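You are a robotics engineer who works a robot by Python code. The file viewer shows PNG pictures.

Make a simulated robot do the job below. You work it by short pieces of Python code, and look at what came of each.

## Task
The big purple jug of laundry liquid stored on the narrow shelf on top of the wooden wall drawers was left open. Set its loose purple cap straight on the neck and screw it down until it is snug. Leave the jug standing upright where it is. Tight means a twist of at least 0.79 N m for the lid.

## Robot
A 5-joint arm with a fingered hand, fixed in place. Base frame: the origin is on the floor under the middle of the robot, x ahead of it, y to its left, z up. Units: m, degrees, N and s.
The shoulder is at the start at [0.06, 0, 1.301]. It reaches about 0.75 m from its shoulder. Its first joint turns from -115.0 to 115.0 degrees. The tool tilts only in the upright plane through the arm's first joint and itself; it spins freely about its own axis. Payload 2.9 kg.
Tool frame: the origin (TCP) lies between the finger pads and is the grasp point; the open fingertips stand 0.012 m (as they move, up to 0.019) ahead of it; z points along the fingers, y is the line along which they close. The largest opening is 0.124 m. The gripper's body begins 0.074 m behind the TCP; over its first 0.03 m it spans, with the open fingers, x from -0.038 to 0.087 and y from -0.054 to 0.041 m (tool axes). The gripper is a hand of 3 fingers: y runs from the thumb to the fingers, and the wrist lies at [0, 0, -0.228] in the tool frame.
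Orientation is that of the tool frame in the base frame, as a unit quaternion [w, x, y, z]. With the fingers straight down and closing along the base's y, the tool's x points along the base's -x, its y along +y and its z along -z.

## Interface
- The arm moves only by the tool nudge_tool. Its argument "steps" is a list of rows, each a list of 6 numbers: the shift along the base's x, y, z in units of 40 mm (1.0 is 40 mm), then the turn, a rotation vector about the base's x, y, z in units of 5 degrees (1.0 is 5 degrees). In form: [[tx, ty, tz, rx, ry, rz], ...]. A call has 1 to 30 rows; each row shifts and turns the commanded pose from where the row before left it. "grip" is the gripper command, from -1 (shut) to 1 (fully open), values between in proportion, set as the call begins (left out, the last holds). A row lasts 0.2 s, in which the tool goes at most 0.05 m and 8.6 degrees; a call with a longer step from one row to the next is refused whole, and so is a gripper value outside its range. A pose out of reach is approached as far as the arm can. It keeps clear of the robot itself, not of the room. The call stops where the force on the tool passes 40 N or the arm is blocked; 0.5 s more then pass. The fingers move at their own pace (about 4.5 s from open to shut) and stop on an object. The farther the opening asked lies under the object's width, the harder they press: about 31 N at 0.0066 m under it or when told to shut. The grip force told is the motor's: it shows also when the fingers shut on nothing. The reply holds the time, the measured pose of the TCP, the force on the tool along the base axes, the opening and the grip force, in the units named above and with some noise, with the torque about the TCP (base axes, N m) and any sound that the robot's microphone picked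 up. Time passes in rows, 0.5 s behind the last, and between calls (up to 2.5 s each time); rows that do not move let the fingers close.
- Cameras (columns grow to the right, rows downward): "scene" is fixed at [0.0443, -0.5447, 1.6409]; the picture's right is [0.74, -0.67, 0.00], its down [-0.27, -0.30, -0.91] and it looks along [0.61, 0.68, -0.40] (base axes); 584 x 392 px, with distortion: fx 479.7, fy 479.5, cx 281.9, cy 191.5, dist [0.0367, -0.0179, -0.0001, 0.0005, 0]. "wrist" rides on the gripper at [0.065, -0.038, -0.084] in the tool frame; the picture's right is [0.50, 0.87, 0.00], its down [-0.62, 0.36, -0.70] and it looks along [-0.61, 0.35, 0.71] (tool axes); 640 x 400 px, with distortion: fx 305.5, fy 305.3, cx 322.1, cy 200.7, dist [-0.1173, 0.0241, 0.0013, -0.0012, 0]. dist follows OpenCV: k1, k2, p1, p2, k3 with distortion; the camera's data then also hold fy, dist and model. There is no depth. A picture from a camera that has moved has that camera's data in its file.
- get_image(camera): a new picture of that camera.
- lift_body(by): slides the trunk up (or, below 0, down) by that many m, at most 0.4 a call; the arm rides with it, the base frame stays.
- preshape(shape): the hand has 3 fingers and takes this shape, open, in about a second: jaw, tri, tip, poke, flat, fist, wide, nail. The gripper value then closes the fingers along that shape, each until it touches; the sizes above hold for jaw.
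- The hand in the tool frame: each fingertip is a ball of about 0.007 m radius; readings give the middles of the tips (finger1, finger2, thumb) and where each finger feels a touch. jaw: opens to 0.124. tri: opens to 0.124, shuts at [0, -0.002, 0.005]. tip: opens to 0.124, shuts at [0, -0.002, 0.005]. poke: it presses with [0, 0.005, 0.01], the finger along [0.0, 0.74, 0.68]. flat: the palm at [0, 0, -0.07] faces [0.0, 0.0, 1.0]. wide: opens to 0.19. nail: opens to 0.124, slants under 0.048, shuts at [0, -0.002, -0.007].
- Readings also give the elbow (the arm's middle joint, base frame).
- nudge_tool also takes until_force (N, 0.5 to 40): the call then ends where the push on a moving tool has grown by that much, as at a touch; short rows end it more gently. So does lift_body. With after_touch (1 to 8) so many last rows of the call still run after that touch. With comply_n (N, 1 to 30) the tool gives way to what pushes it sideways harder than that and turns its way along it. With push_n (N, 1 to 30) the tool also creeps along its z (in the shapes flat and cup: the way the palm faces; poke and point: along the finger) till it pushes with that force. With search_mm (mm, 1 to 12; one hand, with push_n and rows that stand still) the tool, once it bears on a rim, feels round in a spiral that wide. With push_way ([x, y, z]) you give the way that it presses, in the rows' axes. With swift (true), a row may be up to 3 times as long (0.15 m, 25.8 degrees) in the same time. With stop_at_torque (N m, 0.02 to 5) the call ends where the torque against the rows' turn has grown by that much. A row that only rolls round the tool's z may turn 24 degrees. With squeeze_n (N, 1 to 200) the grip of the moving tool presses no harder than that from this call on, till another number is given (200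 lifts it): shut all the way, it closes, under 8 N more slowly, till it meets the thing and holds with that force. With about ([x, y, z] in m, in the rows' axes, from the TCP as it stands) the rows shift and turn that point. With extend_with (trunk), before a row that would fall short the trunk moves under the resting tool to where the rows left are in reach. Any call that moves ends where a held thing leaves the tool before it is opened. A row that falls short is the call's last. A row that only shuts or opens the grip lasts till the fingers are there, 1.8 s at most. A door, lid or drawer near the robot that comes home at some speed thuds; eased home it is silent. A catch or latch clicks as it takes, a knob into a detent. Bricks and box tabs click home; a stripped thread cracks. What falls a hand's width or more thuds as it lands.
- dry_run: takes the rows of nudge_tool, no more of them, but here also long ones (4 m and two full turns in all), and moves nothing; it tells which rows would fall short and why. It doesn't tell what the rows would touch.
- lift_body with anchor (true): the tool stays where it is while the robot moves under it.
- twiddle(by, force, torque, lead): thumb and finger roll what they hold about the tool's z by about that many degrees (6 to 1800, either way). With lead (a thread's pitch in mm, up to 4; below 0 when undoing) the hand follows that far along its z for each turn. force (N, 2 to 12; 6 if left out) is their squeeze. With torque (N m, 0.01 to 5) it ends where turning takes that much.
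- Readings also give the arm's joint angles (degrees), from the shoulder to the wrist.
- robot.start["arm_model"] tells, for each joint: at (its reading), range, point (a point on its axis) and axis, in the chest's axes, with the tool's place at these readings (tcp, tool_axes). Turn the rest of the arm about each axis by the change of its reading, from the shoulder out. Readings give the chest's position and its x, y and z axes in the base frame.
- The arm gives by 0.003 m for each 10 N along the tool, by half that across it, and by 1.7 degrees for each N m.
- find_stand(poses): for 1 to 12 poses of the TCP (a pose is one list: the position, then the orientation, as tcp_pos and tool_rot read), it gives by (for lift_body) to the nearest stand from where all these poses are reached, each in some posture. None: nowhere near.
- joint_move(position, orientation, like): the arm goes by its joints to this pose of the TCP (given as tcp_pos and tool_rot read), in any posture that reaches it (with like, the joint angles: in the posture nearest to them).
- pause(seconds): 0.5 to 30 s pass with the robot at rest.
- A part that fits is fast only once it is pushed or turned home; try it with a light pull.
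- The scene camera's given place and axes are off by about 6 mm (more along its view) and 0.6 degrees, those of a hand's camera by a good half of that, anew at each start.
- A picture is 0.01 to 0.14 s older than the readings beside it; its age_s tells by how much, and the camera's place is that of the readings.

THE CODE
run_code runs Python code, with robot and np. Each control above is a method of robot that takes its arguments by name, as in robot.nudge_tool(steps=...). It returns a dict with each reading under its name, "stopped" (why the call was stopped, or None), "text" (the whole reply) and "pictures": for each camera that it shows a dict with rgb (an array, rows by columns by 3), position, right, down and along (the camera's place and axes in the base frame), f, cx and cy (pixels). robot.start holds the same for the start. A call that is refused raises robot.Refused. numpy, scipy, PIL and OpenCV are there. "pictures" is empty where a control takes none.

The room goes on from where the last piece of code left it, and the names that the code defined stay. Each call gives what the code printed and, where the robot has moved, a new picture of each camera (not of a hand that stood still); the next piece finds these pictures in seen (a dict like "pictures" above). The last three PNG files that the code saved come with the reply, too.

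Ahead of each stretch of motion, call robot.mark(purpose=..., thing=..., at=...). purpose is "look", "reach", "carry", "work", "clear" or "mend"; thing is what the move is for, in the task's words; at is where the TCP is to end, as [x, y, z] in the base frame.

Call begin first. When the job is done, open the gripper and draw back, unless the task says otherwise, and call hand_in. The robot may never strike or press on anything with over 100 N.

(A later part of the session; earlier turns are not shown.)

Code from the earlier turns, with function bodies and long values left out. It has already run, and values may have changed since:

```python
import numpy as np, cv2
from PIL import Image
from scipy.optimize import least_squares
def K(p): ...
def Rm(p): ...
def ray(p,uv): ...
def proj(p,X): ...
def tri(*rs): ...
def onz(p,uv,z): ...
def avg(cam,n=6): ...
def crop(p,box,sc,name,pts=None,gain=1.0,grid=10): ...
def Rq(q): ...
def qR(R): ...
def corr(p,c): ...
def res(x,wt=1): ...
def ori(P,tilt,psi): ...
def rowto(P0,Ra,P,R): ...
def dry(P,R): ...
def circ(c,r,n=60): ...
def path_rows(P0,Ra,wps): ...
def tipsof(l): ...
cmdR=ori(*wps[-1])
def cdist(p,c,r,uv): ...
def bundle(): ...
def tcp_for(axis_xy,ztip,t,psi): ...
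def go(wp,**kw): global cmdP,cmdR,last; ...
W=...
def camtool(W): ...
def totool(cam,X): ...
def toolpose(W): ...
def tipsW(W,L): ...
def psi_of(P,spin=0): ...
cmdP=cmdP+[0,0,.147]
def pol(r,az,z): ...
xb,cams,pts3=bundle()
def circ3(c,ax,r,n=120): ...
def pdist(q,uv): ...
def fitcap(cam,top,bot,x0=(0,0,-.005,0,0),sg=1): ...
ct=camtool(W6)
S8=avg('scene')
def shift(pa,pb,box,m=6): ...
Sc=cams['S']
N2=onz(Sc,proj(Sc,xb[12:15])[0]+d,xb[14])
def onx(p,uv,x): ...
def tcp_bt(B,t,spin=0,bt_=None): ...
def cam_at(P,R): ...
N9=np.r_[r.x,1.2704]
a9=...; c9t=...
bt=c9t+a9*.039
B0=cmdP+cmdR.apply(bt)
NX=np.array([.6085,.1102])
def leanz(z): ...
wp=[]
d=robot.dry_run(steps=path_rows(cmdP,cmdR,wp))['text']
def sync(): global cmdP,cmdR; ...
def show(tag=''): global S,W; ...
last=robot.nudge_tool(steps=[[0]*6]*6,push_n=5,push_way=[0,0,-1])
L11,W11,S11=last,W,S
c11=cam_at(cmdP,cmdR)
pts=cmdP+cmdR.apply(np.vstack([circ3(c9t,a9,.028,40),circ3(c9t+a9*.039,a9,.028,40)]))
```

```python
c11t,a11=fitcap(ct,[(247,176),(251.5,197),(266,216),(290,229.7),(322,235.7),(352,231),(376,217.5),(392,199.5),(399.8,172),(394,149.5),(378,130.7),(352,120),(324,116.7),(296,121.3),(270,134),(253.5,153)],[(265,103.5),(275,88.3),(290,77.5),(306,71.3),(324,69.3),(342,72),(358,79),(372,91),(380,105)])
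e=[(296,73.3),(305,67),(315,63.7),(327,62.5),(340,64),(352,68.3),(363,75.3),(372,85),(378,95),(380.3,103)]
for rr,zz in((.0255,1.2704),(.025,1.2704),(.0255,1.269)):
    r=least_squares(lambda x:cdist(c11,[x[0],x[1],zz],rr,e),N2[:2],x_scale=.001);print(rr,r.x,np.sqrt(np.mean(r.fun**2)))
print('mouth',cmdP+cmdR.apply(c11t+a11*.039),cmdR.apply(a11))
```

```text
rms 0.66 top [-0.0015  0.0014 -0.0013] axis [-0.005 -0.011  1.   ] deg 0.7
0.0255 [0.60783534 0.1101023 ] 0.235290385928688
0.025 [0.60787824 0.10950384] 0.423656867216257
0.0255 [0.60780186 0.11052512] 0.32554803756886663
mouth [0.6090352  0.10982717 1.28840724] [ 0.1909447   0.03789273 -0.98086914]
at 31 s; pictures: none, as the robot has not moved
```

```python
last=robot.nudge_tool(steps=[[-.0005/.04,0,.0018/.04,0,0,0],[-.0015/.04,0,0,0,0,0]]);print(last['text']);sync()
B0=cmdP+cmdR.apply(bt);print('mouth',B0)
wp=[tcp_bt(B0-[0,0,dz],leanz(B0[2]-dz)) for dz in np.arange(.0015,.0201,.0015)]
go(wp,until_force=2.5);sync()
print('mouth',cmdP+cmdR.apply(bt));show()
```

```text
t: 32.4
tcp_pos: [0.6012, 0.1066, 1.3259]
tool_rot: [0.08, -0.643, 0.761, -0.045]
contact_force: [2.6, 0.2, 0.3]
moment: [0.02, -0.02, 0.01]
opening: 0.0528
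gripper_force: 11.3
shape: jaw
fingertips: [[0.028, 0.0163, 0.0041], [-0.0287, 0.0173, 0.0051], [-0.0003, -0.0321, 0.0046]]
touch: [[0.0249, 0.015, 0.0032], [-0.0249, 0.015, 0.0041], [-0.001, -0.0281, 0.0052]]
joint angles: [-11.0, 64.4, 0.0, 32.1, 0.0, 73.0, -159.4]
elbow: [0.3323, 0.051, 1.5452]
joints allow a turn about the tool's z of: [330.0, -10.0]
trunk travel left (down, up): [-0.988, 0.002]
chest position: [0.0023, 0.0024, 1.4465]
chest axes: [[1.0, 0.0, -0.0018], [0.0, 1.0, -0.0016], [0.0018, 0.0016, 1.0]]
mouth [0.60722077 0.10942216 1.28794758]
t: 33.5
tcp_pos: [0.6029, 0.1075, 1.3259]
tool_rot: [0.077, -0.639, 0.764, -0.044]
contact_force: [1.9, -0.9, 0.6]
moment: [0.0, -0.03, -0.03]
opening: 0.0527
gripper_force: 11.0
shape: jaw
fingertips: [[0.0293, 0.0152, 0.0051], [-0.0287, 0.0173, 0.0051], [-0.0003, -0.0321, 0.0046]]
touch: [[0.0254, 0.016, 0.0053], [-0.0252, 0.0151, 0.0046], [-0.0011, -0.0282, 0.0051]]
joint angles: [-11.0, 65.6, 0.0, 29.4, 0.0, 74.8, -158.8]
elbow: [0.3354, 0.0532, 1.5384]
joints allow a turn about the tool's z of: [330.0, -10.0]
trunk travel left (down, up): [-0.988, 0.002]
chest position: [0.0025, 0.0022, 1.4465]
chest axes: [[1.0, -0.0001, -0.002], [0.0001, 1.0, -0.0014], [0.002, 0.0014, 1.0]]
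stopped in row 3: the force on the tool changed by as much as was asked; the commanded pose now lies on the row's line, as far along as the tool got
cmd [0.6017 0.1067 1.3065]
mouth [0.60872189 0.11020852 1.28790829]
at 34 s; pictures: scene, wrist, v.png
```

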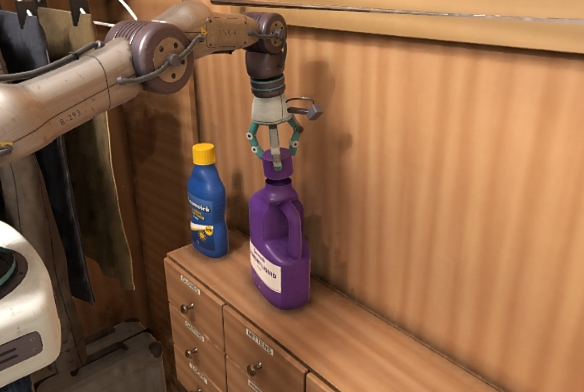

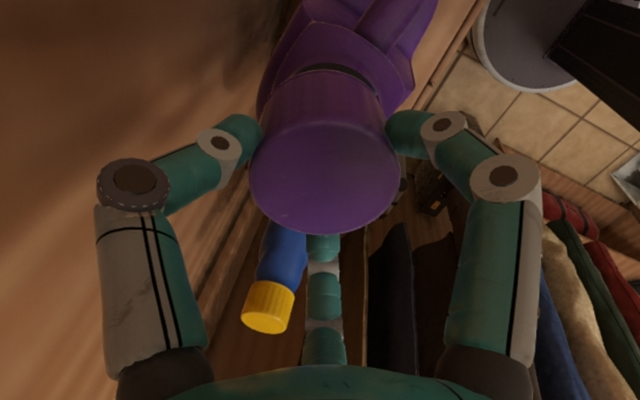

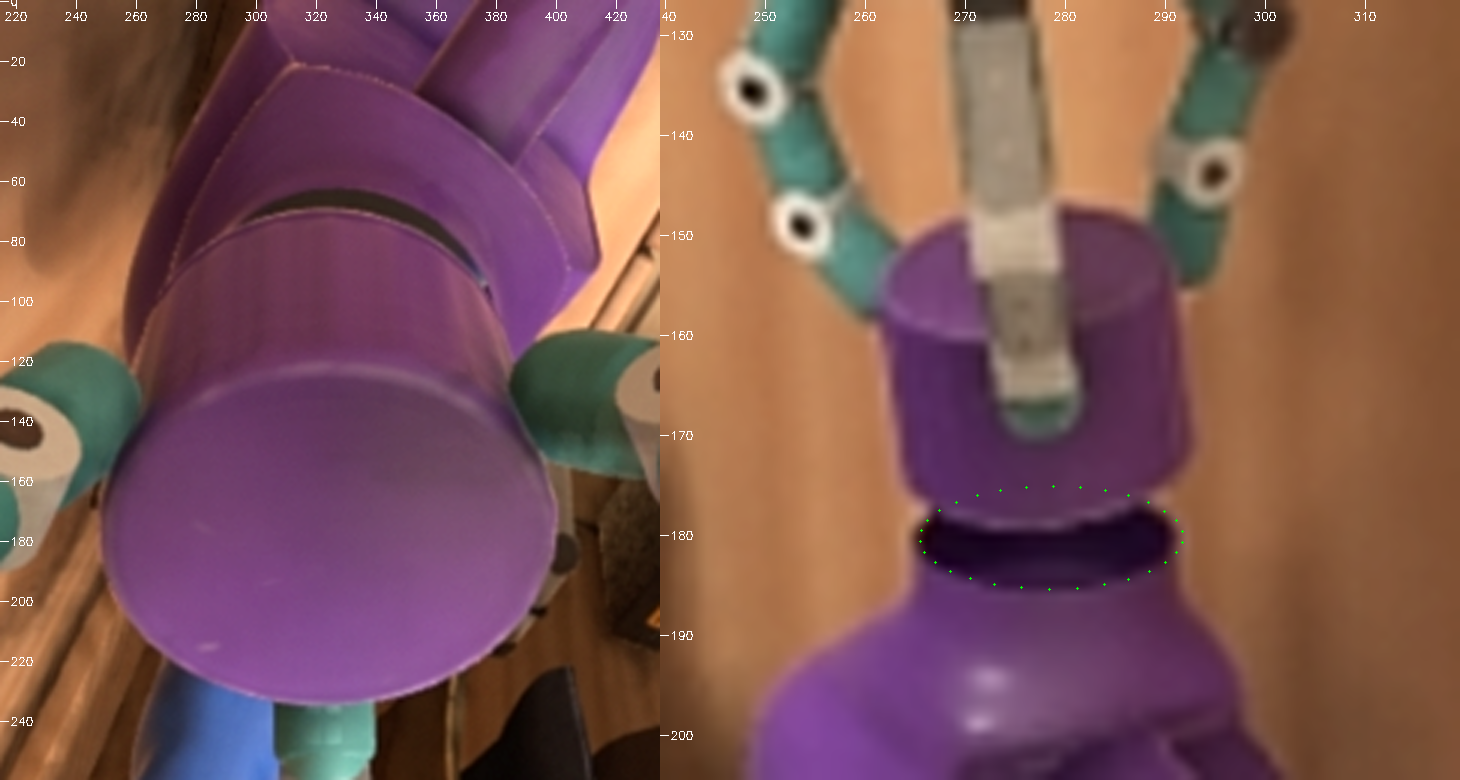

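```python
NX=np.array([.6082,.1097])
def pose_on(ztip,t,spin):
    P=np.r_[NX,ztip];return tcp_bt(P,t,spin,bt_=np.array([-.0007,.0012,.005]))
tg=pose_on(1.319,11,0);print(tg)
Pa=cmdP.copy()
wp=[(Pa+(tg[0]-Pa)*u,10.3+.7*u,tg[2]) for u in(.15,.3,.5,.75,1)]
robot.mark(purpose='carry',thing='purple cap, let it settle level on the neck',at=tg[0].tolist())
go(wp,grip=0.06);show()
```

```text
(array([0.608312  , 0.1086177 , 1.32407406]), 11, np.float64(80.21235708543256))
t: 35.2
tcp_pos: [0.6056, 0.1075, 1.324]
tool_rot: [0.081, -0.642, 0.761, -0.046]
contact_force: [-0.5, -0.8, 0.5]
moment: [0.03, -0.01, 0.01]
opening: 0.0659
gripper_force: 0.1
shape: jaw
fingertips: [[0.0343, 0.0203, 0.0051], [-0.0339, 0.02, 0.0051], [0.0, -0.0407, 0.0052]]
joint angles: [-10.9, 67.6, 0.0, 25.7, 0.0, 76.0, -159.4]
elbow: [0.3354, 0.0538, 1.5294]
joints allow a turn about the tool's z of: [330.0, -10.0]
trunk travel left (down, up): [-0.988, 0.002]
chest position: [0.0024, 0.0028, 1.4473]
chest axes: [[1.0, 0.0, -0.0013], [0.0, 1.0, -0.0015], [0.0013, 0.0015, 1.0]]
cmd [0.6083 0.1086 1.3241]
at 35 s; pictures: scene, wrist, v.png
```

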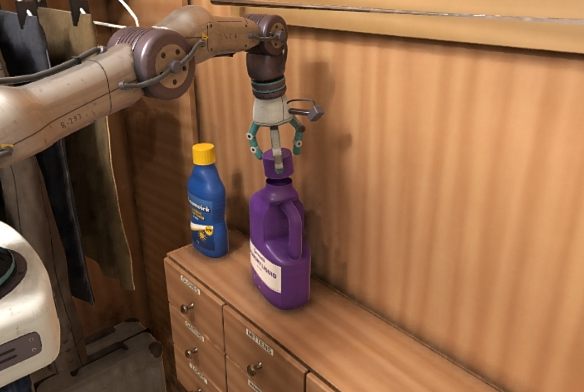

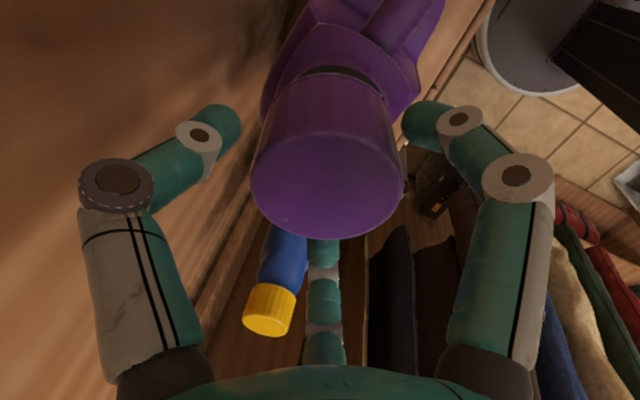

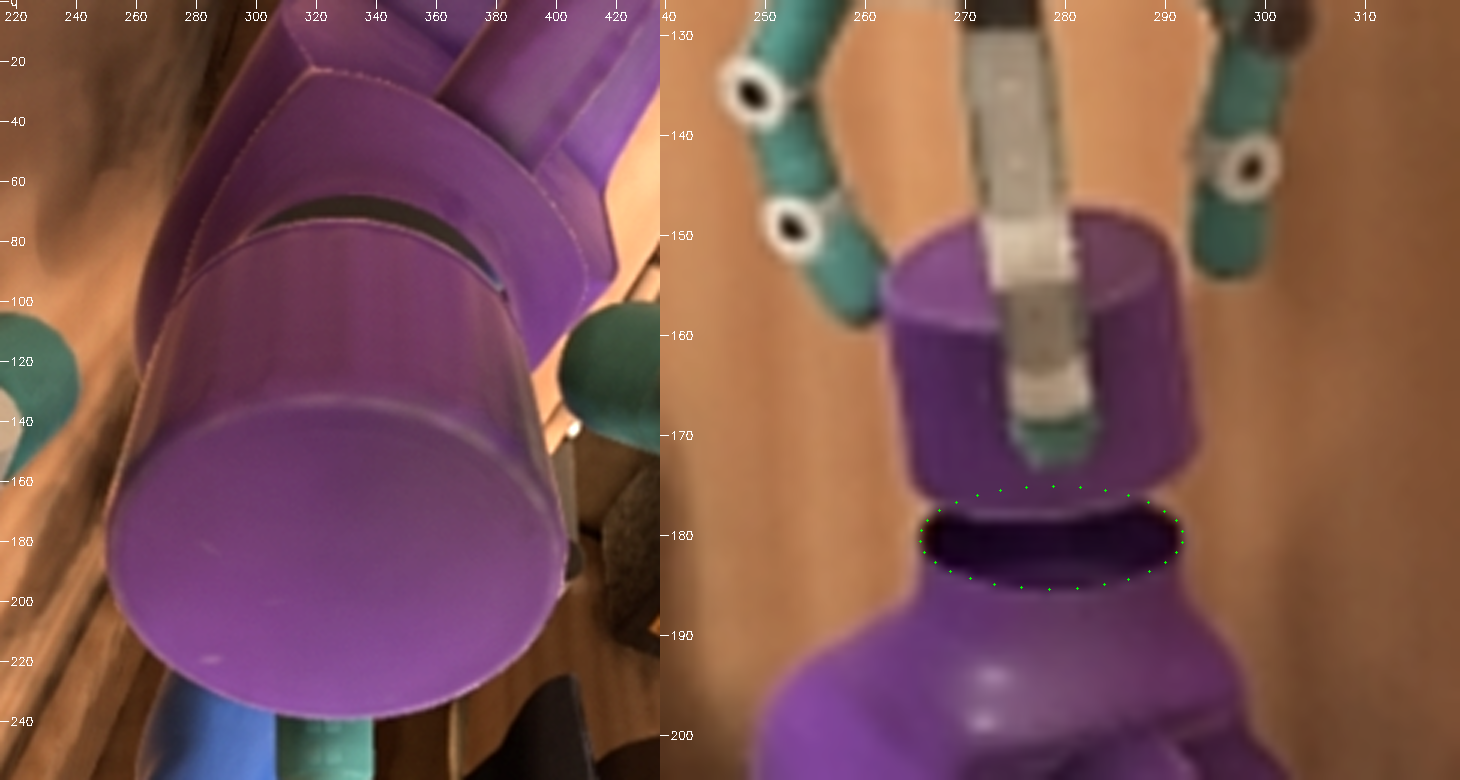

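```python
L12,W12,S12=last,W,S
crop(W12,(240,55,415,248),6,'a.png',gain=2)
crop(S12,(252,140,306,195),18,'b.png',gain=1.3,grid=5)
```

```text
at 35 s; pictures: a.png, b.png
```

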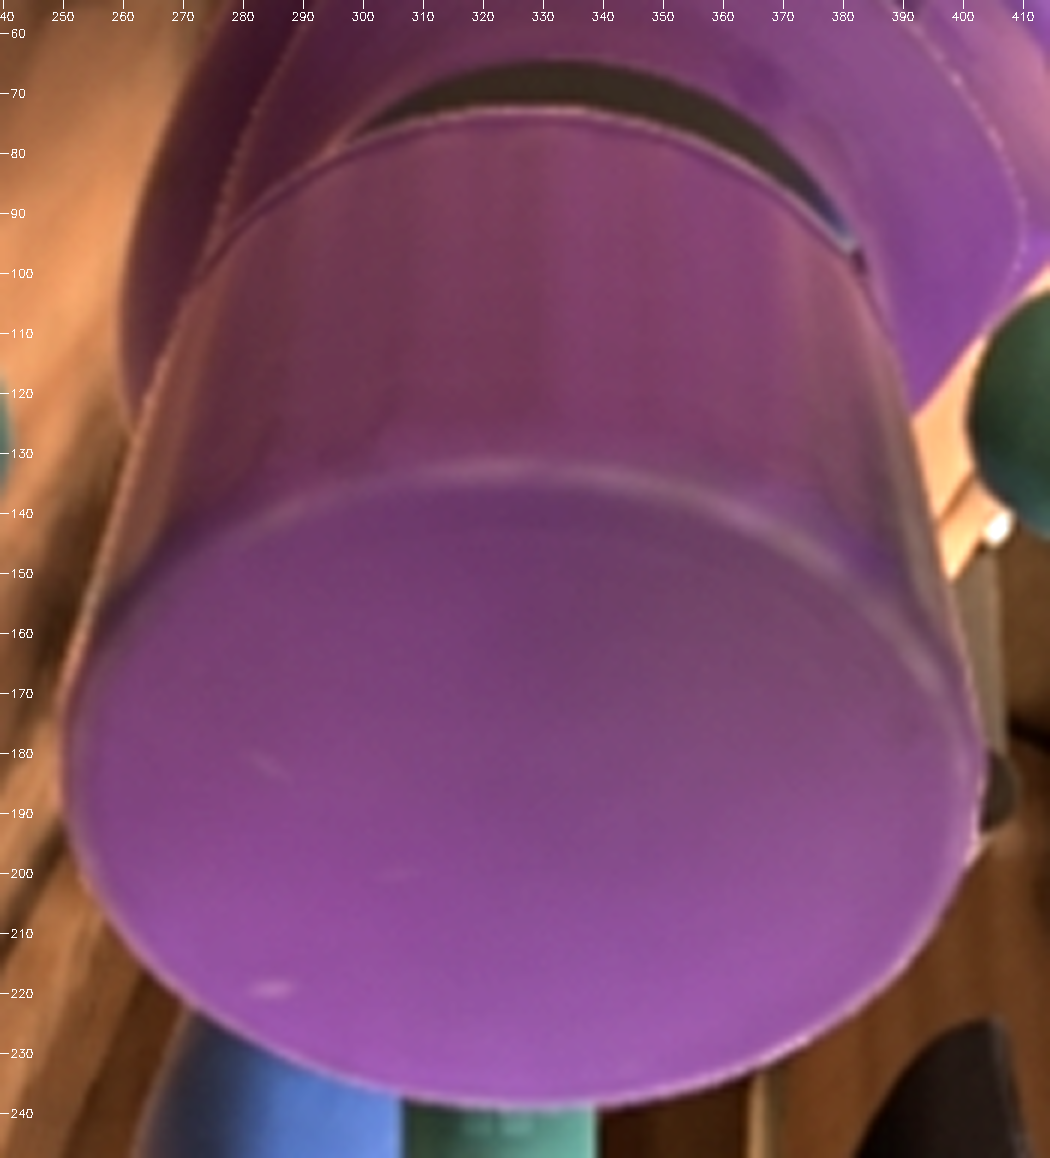

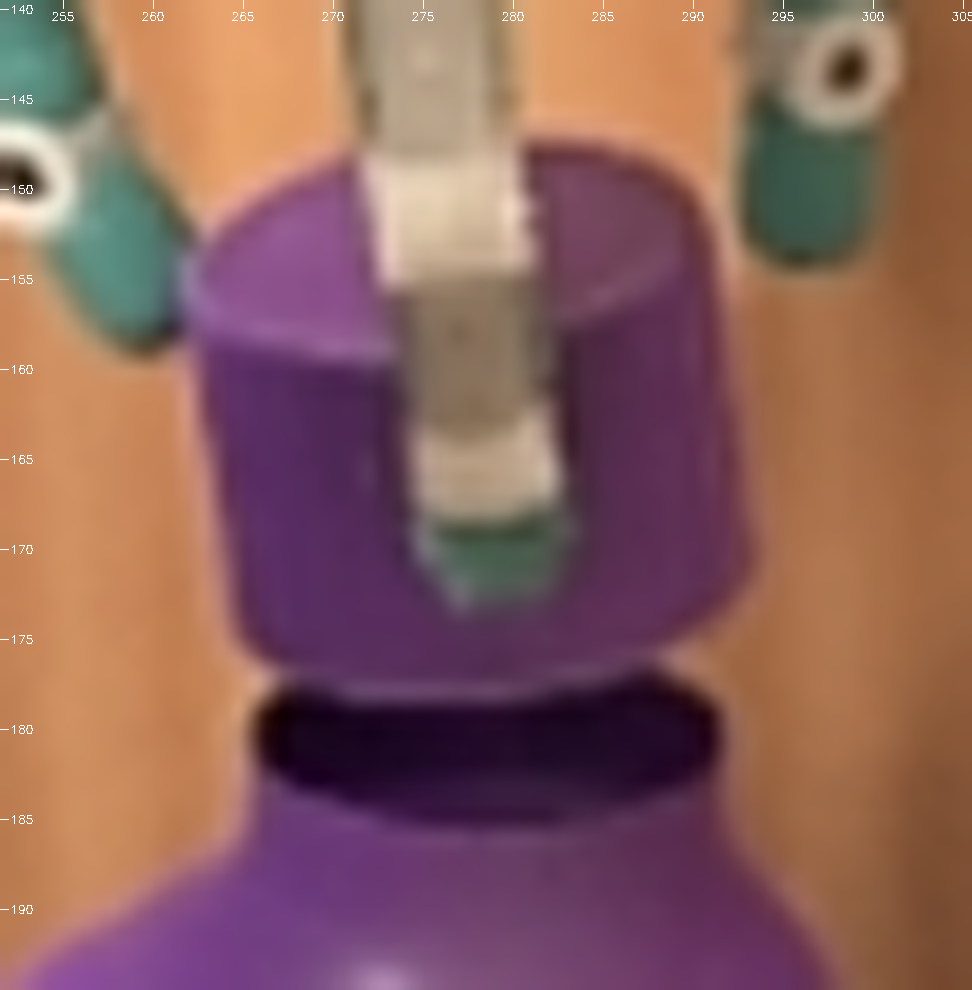

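```python
Pm12=np.array(L12['tcp_pos']);R12=Rq(L12['tool_rot']);c12=cam_at(Pm12,R12)
c12t,a12=fitcap(ct,[(249.7,183),(254,202),(268,221),(292,233.5),(326,239.3),(356,235.3),(380,224),(396,207),(404,183),(397,160),(380,142),(355,130),(325,126),(296,131),(272,143),(255,162)],[(273,98),(283,87.5),(296,79),(311,73.7),(328,71.8),(345,73.8),(360,79.5),(372,87.5),(383,99)])
e=[(299,76.5),(308,69.8),(319,65.8),(332,64.3),(345,66),(357,70.3),(368,77.5),(377,87),(383.5,98)]
r=least_squares(lambda x:cdist(c12,[x[0],x[1],1.2704],.0255,e),N2[:2],x_scale=.001);print(r.x,np.sqrt(np.mean(r.fun**2)))
print('mouth',Pm12+R12.apply(c12t+a12*.039),'top',Pm12+R12.apply(c12t),R12.apply(a12))
print(tipsof(L12),toolpose(W12)[0])
```

```text
rms 0.66 top [-0.0022  0.0027 -0.0039] axis [0.053 0.001 0.999] deg 3.1
[0.60829876 0.11030966] 0.24538655003716084
mouth [0.60935603 0.10928342 1.28907333] top [0.60264683 0.11000374 1.32748515] [ 0.17203075 -0.01846968 -0.98491842]
[[0.58127054 0.07738072 1.31325309]
 [0.59264519 0.14447993 1.31768513]
 [0.64601539 0.10070044 1.32597296]] [0.60631553 0.10676243 1.3239134 ]
at 35 s; pictures: none, as the robot has not moved
```

```python
sync();GC=np.array([-.0015,.0015,.005]);NX=np.array([.6085,.1101])
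def pose_on(ztip,t,spin):return tcp_bt(np.r_[NX,ztip],t,spin,bt_=GC)
wp=[pose_on(z,t,0) for z,t in[(1.316,11),(1.312,10.9),(1.309,10.8),(1.308,10.8)]]+[pose_on(1.3075,10.8,0)]*3
robot.mark(purpose='carry',thing='purple cap, set it level on the neck',at=wp[-1][0].tolist())
go(wp,grip=.051/.124*2-1,squeeze_n=4);show()
```

```text
t: 36.6
tcp_pos: [0.6076, 0.1067, 1.3136]
tool_rot: [0.083, -0.641, 0.761, -0.046]
contact_force: [-1.5, -1.0, 5.6]
mean force: [-2.12, 0.02, 5.14]
moment: [0.07, 0.04, -0.02]
opening: 0.0531
gripper_force: 3.2
shape: jaw
fingertips: [[0.0286, 0.0168, 0.004], [-0.0292, 0.0176, 0.0038], [-0.0004, -0.0299, 0.0044]]
touch: [[0.0239, 0.0148, 0.0044], [-0.0248, 0.0151, 0.0047], [0.0, -0.0281, 0.0092]]
joint angles: [-10.9, 69.5, 0.0, 24.3, 0.0, 75.4, -159.3]
elbow: [0.3423, 0.0563, 1.5196]
joints allow a turn about the tool's z of: [330.0, -10.0]
trunk travel left (down, up): [-0.988, 0.002]
chest position: [-0.0006, 0.0019, 1.4474]
chest axes: [[1.0, 0.0, -0.0001], [0.0, 1.0, -0.0014], [0.0001, 0.0014, 1.0]]
cmd [0.6088 0.1082 1.3126]
at 37 s; pictures: scene, wrist, v.png
```

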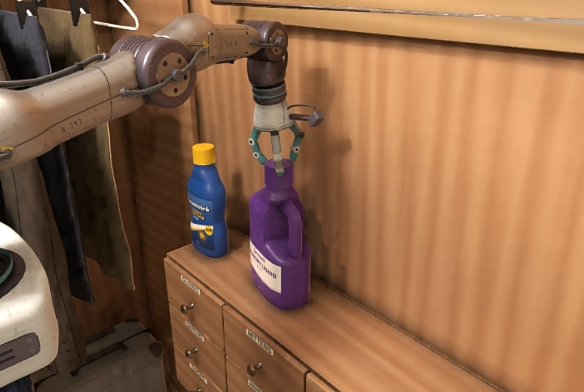

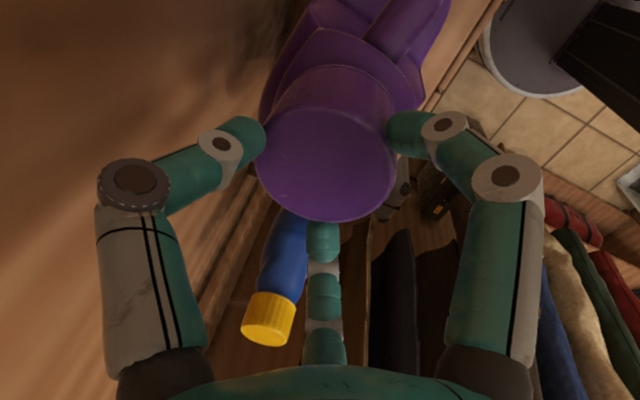

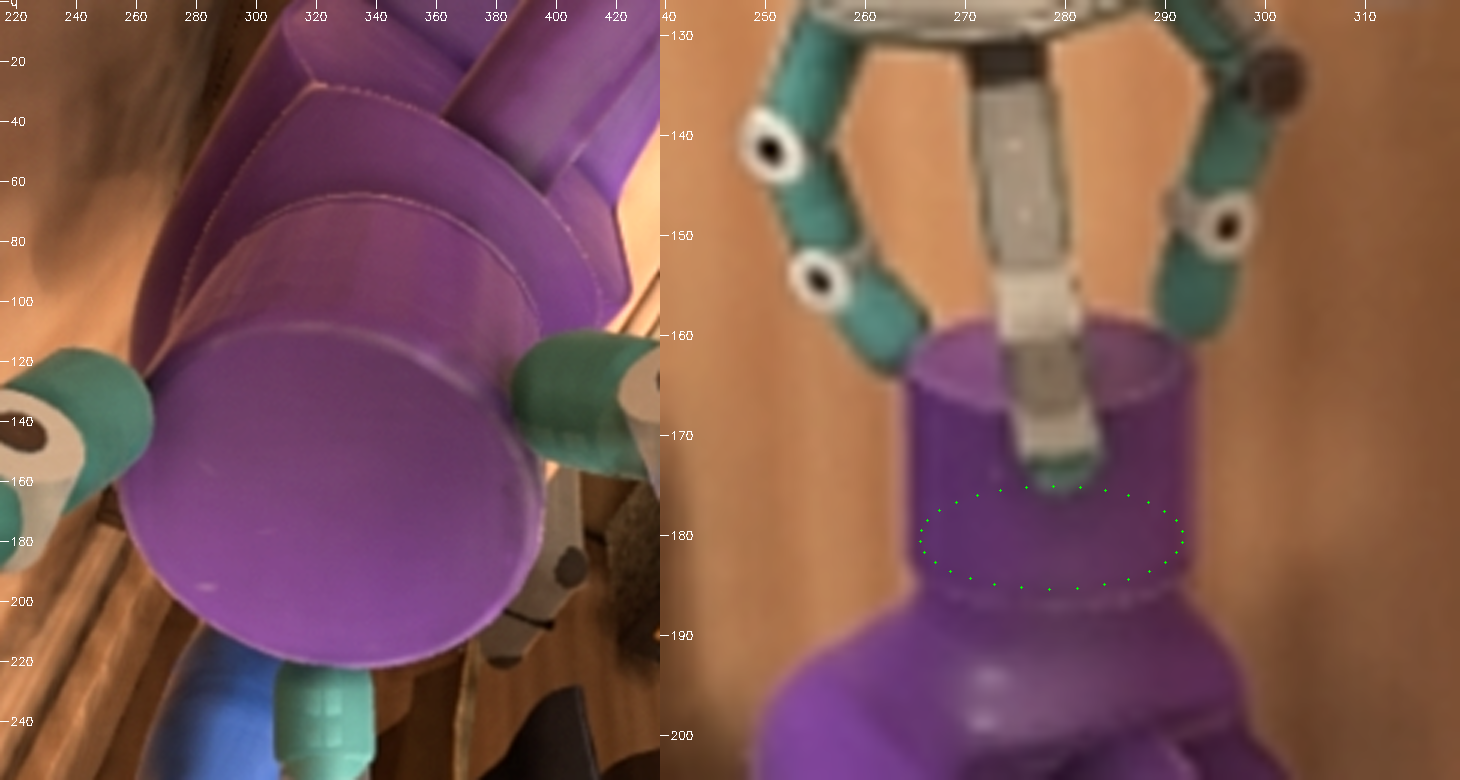

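```python
L13,W13,S13=last,W,S
Pm=np.array(L13['tcp_pos']);Rr=Rq(L13['tool_rot'])
c13t,a13=fitcap(ct,[(255,161),(259,181),(273,201),(295,215),(328,222.3),(356,218.7),(378,207),(391,190),(396,165),(386,139),(368,120),(345,109),(320,105),(292,109),(272,121),(260,139)],[(286,90),(296,78),(311,68.5),(332,63.7),(352,66.5),(370,75),(384,88),(393,104)])
print('mouth',Pm+Rr.apply(c13t+a13*.039),'top',Pm+Rr.apply(c13t),Rr.apply(a13))
pts=np.vstack([circ3(c13t,a13,.028,50),circ3(c13t+a13*xb[20],a13,.028,50)])
crop(W13,(240,50,415,235),6,'a.png',gain=2,pts=proj(ct,pts))
crop(S13,(252,145,306,200),18,'b.png',gain=1.3,grid=5,pts=proj(Sc,np.vstack([circ(np.r_[N2[:2],1.307],.028,40),circ(np.r_[N2[:2],1.2683],.028,40)])))
```

```text
rms 1.04 top [-0.0023  0.0017  0.0073] axis [0.077 0.145 0.986] deg 9.5
mouth [0.60885447 0.10890766 1.26732902] top [0.60769211 0.10948267 1.30630745] [ 0.02980389 -0.0147438  -0.99944702]
at 37 s; pictures: a.png, b.png
```

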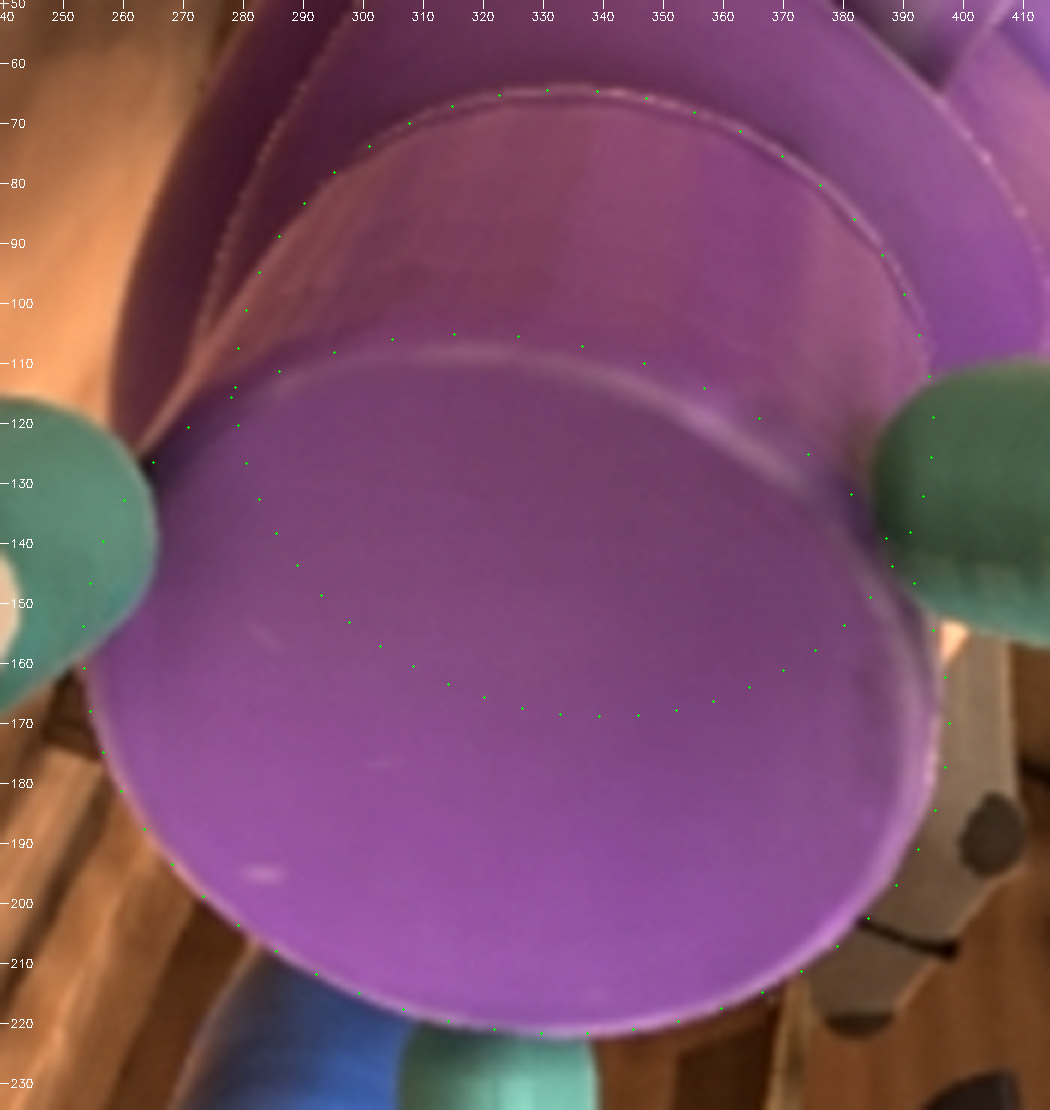

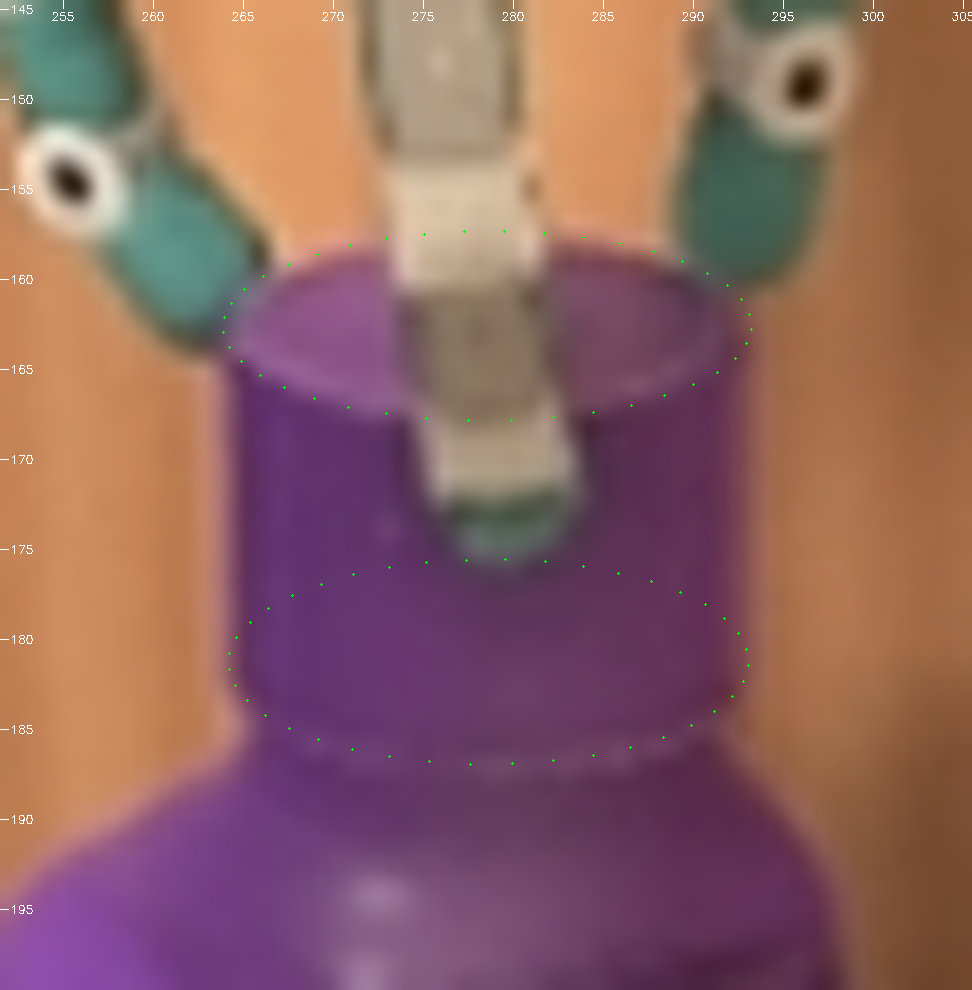

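```python
GC=np.array([0,.001,.005]);NX=np.array([.6078,.1080]);cmdP=np.array([.6080,.1071,1.3123])
wp=[pose_on(z,t,0) for z,t in[(1.3078,10.8),(1.3075,10.8),(1.304,10.7),(1.299,10.5),(1.2955,10.4)]]
robot.mark(purpose='reach',thing='side of the purple cap',at=wp[-1][0].tolist())
go(wp,grip=.064/.124*2-1)
go([wp[-1]]*4,grip=-1,squeeze_n=5);show()
```

```text
t: 38.9
tcp_pos: [0.6098, 0.1088, 1.299]
tool_rot: [0.081, -0.643, 0.76, -0.046]
contact_force: [-0.8, 1.2, 0.3]
moment: [0.0, 0.03, -0.02]
opening: 0.0631
gripper_force: 0.0
shape: jaw
fingertips: [[0.034, 0.0191, 0.0043], [-0.033, 0.0189, 0.0049], [-0.0001, -0.0381, 0.0051]]
joint angles: [-11.1, 69.7, 0.0, 27.0, 0.0, 72.5, -159.2]
elbow: [0.3406, 0.0518, 1.5168]
joints allow a turn about the tool's z of: [330.0, -10.0]
trunk travel left (down, up): [-0.988, 0.002]
chest position: [0.0018, 0.0027, 1.4471]
chest axes: [[1.0, 0.0, -0.0014], [0.0, 1.0, -0.0016], [0.0014, 0.0016, 1.0]]
cmd [0.6079 0.1077 1.3006]
t: 40.5
tcp_pos: [0.6098, 0.1085, 1.2986]
tool_rot: [0.081, -0.642, 0.761, -0.045]
contact_force: [1.1, 0.6, 0.0]
mean force: [0.1, 0.11, 0.21]
moment: [-0.01, 0.07, 0.0]
opening: 0.053
gripper_force: 5.2
shape: jaw
fingertips: [[0.0304, 0.0181, 0.0049], [-0.0272, 0.016, 0.0055], [-0.0004, -0.0316, 0.0053]]
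touch: [[0.0261, 0.016, 0.0054], [-0.0247, 0.0134, 0.0052], [-0.0002, -0.0283, 0.0046]]
joint angles: [-11.1, 69.8, 0.0, 26.8, 0.0, 72.7, -159.3]
elbow: [0.3419, 0.0528, 1.5181]
joints allow a turn about the tool's z of: [330.0, -10.0]
trunk travel left (down, up): [-0.988, 0.002]
chest position: [0.0018, 0.0028, 1.4471]
chest axes: [[1.0, 0.0, -0.0014], [0.0, 1.0, -0.0016], [0.0014, 0.0016, 1.0]]
cmd [0.6079 0.1077 1.3006]
at 40 s; pictures: scene, wrist, v.png
```

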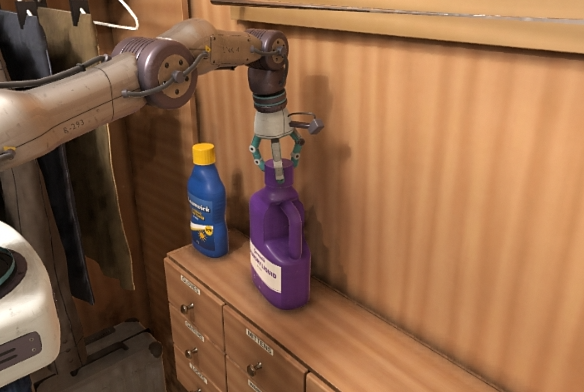

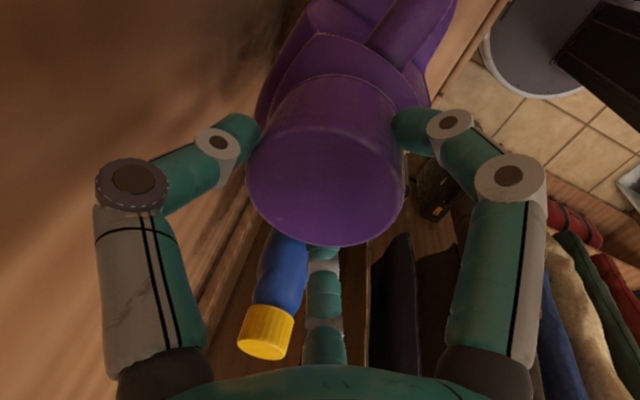

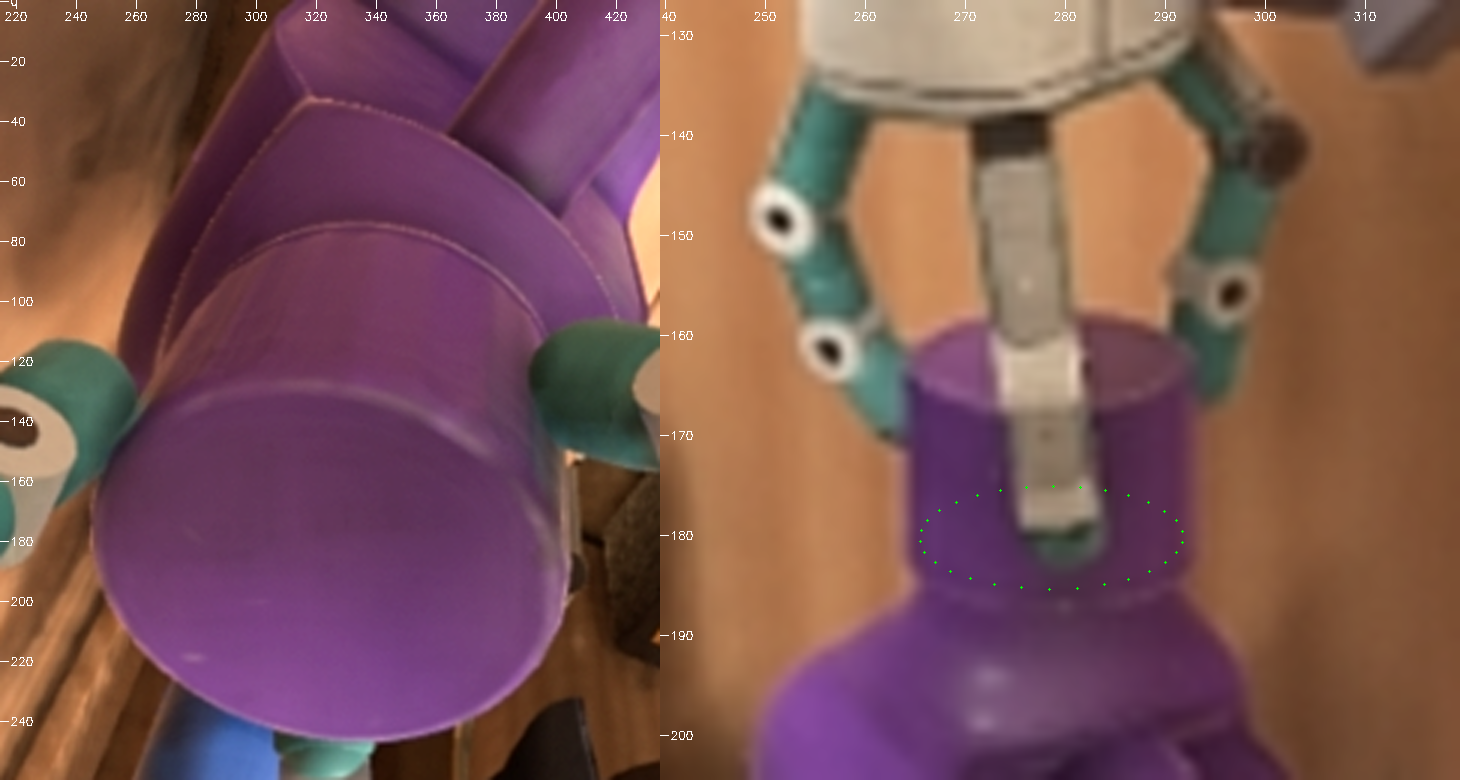

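```python
L14,W14,S14=last,W,S
GC=np.array([.0018,.0012,.005]);c=cmdP+cmdR.apply(GC);NX=c[:2];zt=c[2]
wp=[pose_on(zt-.0007*i,10.4-.02*i,8*i) for i in range(1,13)]
robot.mark(purpose='work',thing='purple cap, screw it down',at=wp[-1][0].tolist())
d=robot.dry_run(steps=path_rows(cmdP,cmdR,wp))['text'];print(d)
if d.startswith('every'):
    go(wp,stop_at_torque=.4);show()
```

```text
every row is in reach
fingertips at the last pose, as now bent (base frame): [[0.586, 0.131, 1.283], [0.641, 0.113, 1.292], [0.602, 0.075, 1.284]]
t: 43.3
tcp_pos: [0.6073, 0.1059, 1.2938]
tool_rot: [0.082, 0.142, 0.986, 0.028]
contact_force: [-1.1, 2.2, 4.5]
moment: [-0.04, 0.16, 0.04]
opening: 0.053
gripper_force: 5.3
shape: jaw
fingertips: [[0.0301, 0.0169, 0.0035], [-0.0283, 0.0166, 0.0051], [0.0005, -0.0306, 0.0042]]
touch: [[0.0259, 0.0148, 0.005], [-0.0261, 0.0144, 0.0047], [-0.001, -0.0269, 0.0052]]
joint angles: [-10.7, 70.3, 0.0, 27.2, 0.0, 72.5, -62.9]
elbow: [0.3449, 0.0541, 1.5139]
joints allow a turn about the tool's z of: [230.0, -110.0]
trunk travel left (down, up): [-0.988, 0.002]
chest position: [0.0013, 0.0029, 1.447]
chest axes: [[1.0, 0.0, -0.0005], [0.0, 1.0, -0.0019], [0.0005, 0.0019, 1.0]]
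cmd [0.6078 0.1044 1.2921]
at 43 s; pictures: scene, wrist, v.png
```

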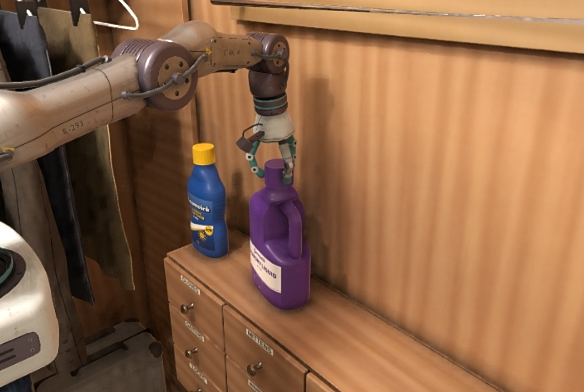

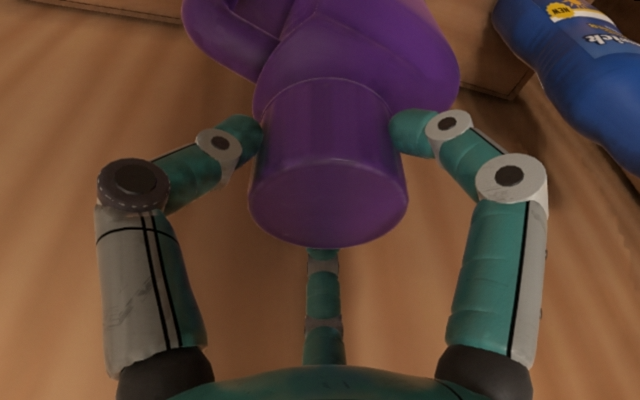

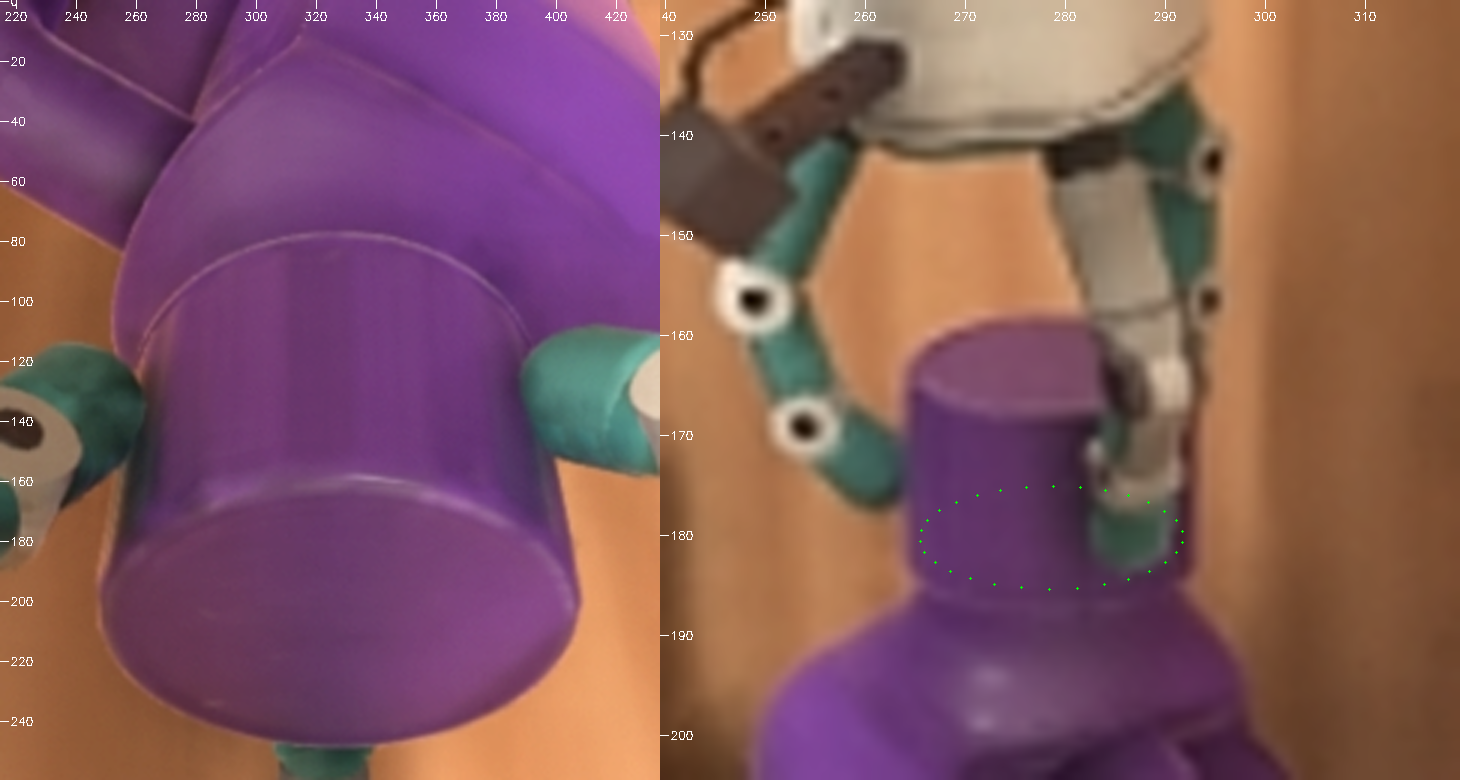

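```python
L15,W15,S15=last,W,S
GC=np.array([.0012,.0012,.005]);NX=NX+[-.0004,.0005];z1=zt-.0084
wp=[pose_on(z1-.00015*i,10.16,96+8*i) for i in range(1,19)]
d=robot.dry_run(steps=path_rows(cmdP,cmdR,wp))['text'];print(d)
Re=ori(*wp[-1]);print((wp[-1][0]+Re.apply([[.087,-.054,-.1],[.087,-.03,-.1],[.07,-.062,-.1],[.087,-.054,-.074]])).round(3))
if d.startswith('every'):
    go(wp,stop_at_torque=.35);show()
```

```text
every row is in reach
fingertips at the last pose, as now bent (base frame): [[0.641, 0.102, 1.29], [0.586, 0.082, 1.279], [0.596, 0.137, 1.283]]
[[0.649 0.184 1.401]
 [0.657 0.162 1.402]
 [0.631 0.186 1.398]
 [0.654 0.185 1.375]]
t: 47.5
tcp_pos: [0.6054, 0.1085, 1.2882]
tool_rot: [-0.001, 0.981, 0.173, 0.084]
contact_force: [-0.7, 2.2, 2.6]
moment: [-0.09, 0.14, 0.06]
opening: 0.0529
gripper_force: 4.4
shape: jaw
fingertips: [[0.0309, 0.0181, 0.0057], [-0.0269, 0.0161, 0.0046], [0.0001, -0.0328, 0.0053]]
touch: [[0.0263, 0.0162, 0.0034], [-0.0226, 0.0148, 0.0053], [0.0004, -0.0273, 0.0041]]
joint angles: [-10.9, 69.9, 0.0, 29.3, 0.0, 71.2, 80.9]
elbow: [0.3406, 0.0544, 1.5203]
joints allow a turn about the tool's z of: [90.0, -250.0]
trunk travel left (down, up): [-0.988, 0.002]
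chest position: [0.0023, 0.0042, 1.4465]
chest axes: [[1.0, 0.0001, -0.0009], [-0.0001, 1.0, -0.0023], [0.0009, 0.0023, 1.0]]
cmd [0.6045 0.1073 1.2889]
at 47 s; pictures: scene, wrist, v.png
```

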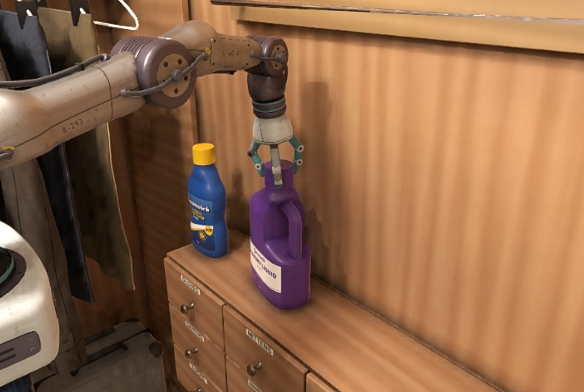

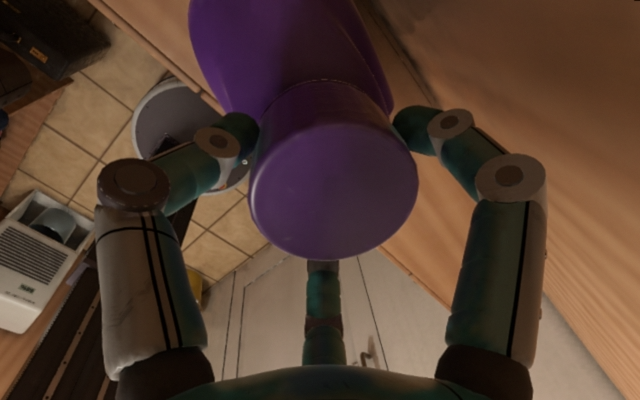

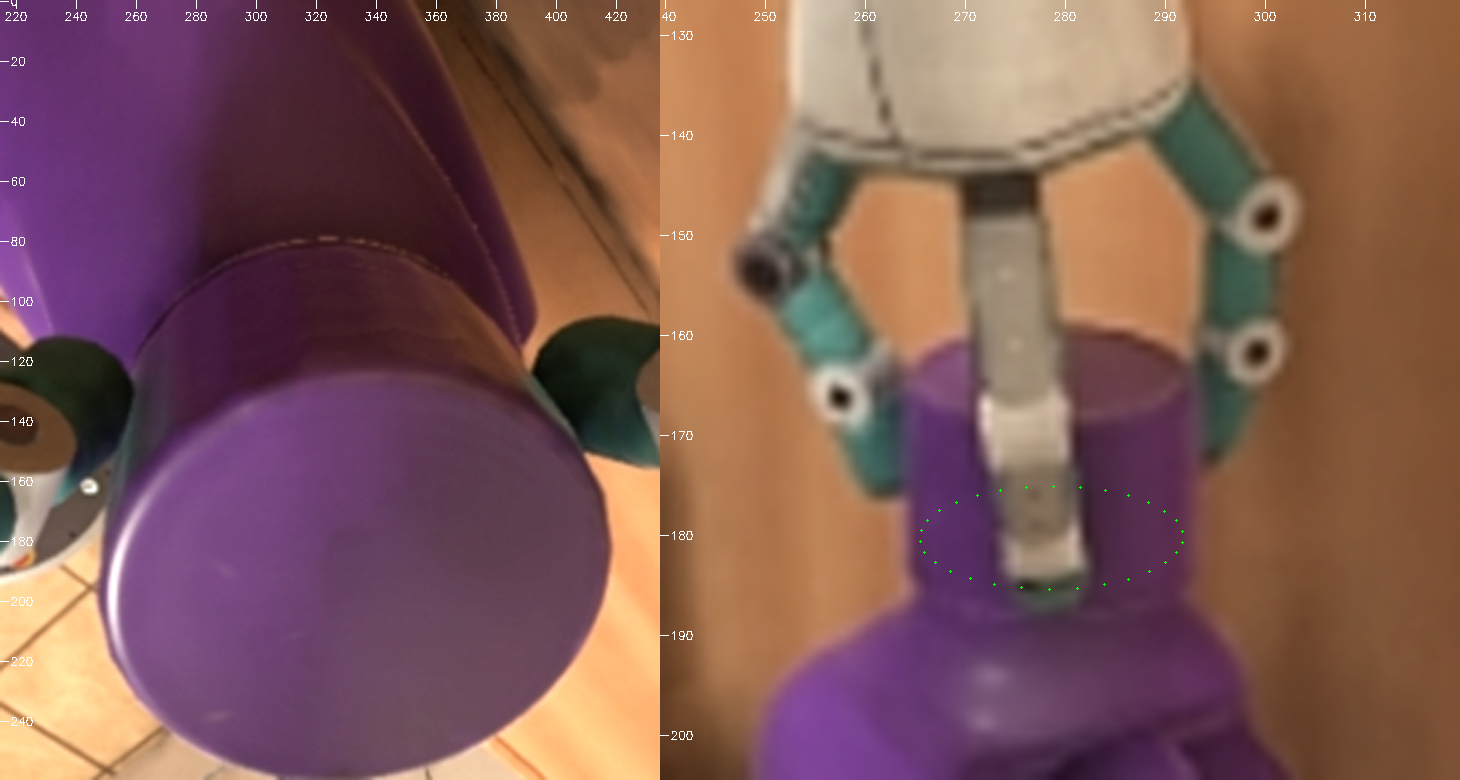

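```python
L16,W16,S16=last,W,S
GC=np.array([0,0,.005]);NX=np.array([.6076,.1072])
Pa=cmdP.copy();tg=pose_on(1.2935,10.4,0)
wp=[(Pa,10.16,psi_of(Pa,240))]
for u,sp in[(.3,240),(.7,234),(1,226)]:
    P=Pa+(tg[0]-Pa)*u;wp.append((P,10.16+.24*u,psi_of(P,sp)))
for sp in[208,186,164,142,120,98,76,54,32,12,0]:wp.append((tg[0],10.4,psi_of(tg[0],sp)))
robot.mark(purpose='reach',thing='purple cap, new grip for the next turn',at=tg[0].tolist())
go(wp,grip=.068/.124*2-1)
go([wp[-1]],grip=-1,squeeze_n=7);show()
```

```text
t: 51.5
tcp_pos: [0.6095, 0.1074, 1.2955]
tool_rot: [0.078, -0.644, 0.76, -0.045]
contact_force: [-0.2, -0.8, 0.6]
moment: [-0.02, 0.02, 0.02]
opening: 0.0683
gripper_force: 0.0
shape: jaw
fingertips: [[0.0357, 0.0208, 0.0052], [-0.0351, 0.0197, 0.0053], [0.0002, -0.0413, 0.005]]
joint angles: [-11.0, 70.1, 0.0, 26.6, 0.0, 72.9, -159.5]
elbow: [0.3428, 0.0545, 1.5151]
joints allow a turn about the tool's z of: [330.0, -10.0]
trunk travel left (down, up): [-0.988, 0.002]
chest position: [0.0017, 0.0034, 1.4462]
chest axes: [[1.0, 0.0, -0.0014], [0.0, 1.0, -0.0016], [0.0014, 0.0016, 1.0]]
cmd [0.6067 0.107  1.2984]
t: 53.7
tcp_pos: [0.6099, 0.1074, 1.2955]
tool_rot: [0.077, -0.641, 0.762, -0.045]
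contact_force: [1.2, 1.7, -0.1]
mean force: [0.44, 0.74, -0.25]
moment: [-0.02, 0.03, -0.03]
opening: 0.0518
gripper_force: 6.7
shape: jaw
fingertips: [[0.0285, 0.0169, 0.0055], [-0.0296, 0.0173, 0.0046], [-0.0008, -0.032, 0.0053]]
touch: [[0.0263, 0.0152, 0.0046], [-0.0245, 0.016, 0.0052], [0.0003, -0.0264, 0.0037]]
joint angles: [-10.9, 69.4, 0.0, 28.0, 0.0, 72.2, -159.3]
elbow: [0.3409, 0.0552, 1.5202]
joints allow a turn about the tool's z of: [330.0, -10.0]
trunk travel left (down, up): [-0.988, 0.002]
chest position: [0.0024, 0.0033, 1.4467]
chest axes: [[1.0, 0.0001, -0.0021], [-0.0001, 1.0, -0.0023], [0.0021, 0.0023, 1.0]]
cmd [0.6067 0.107  1.2984]
at 54 s; pictures: scene, wrist, v.png
```

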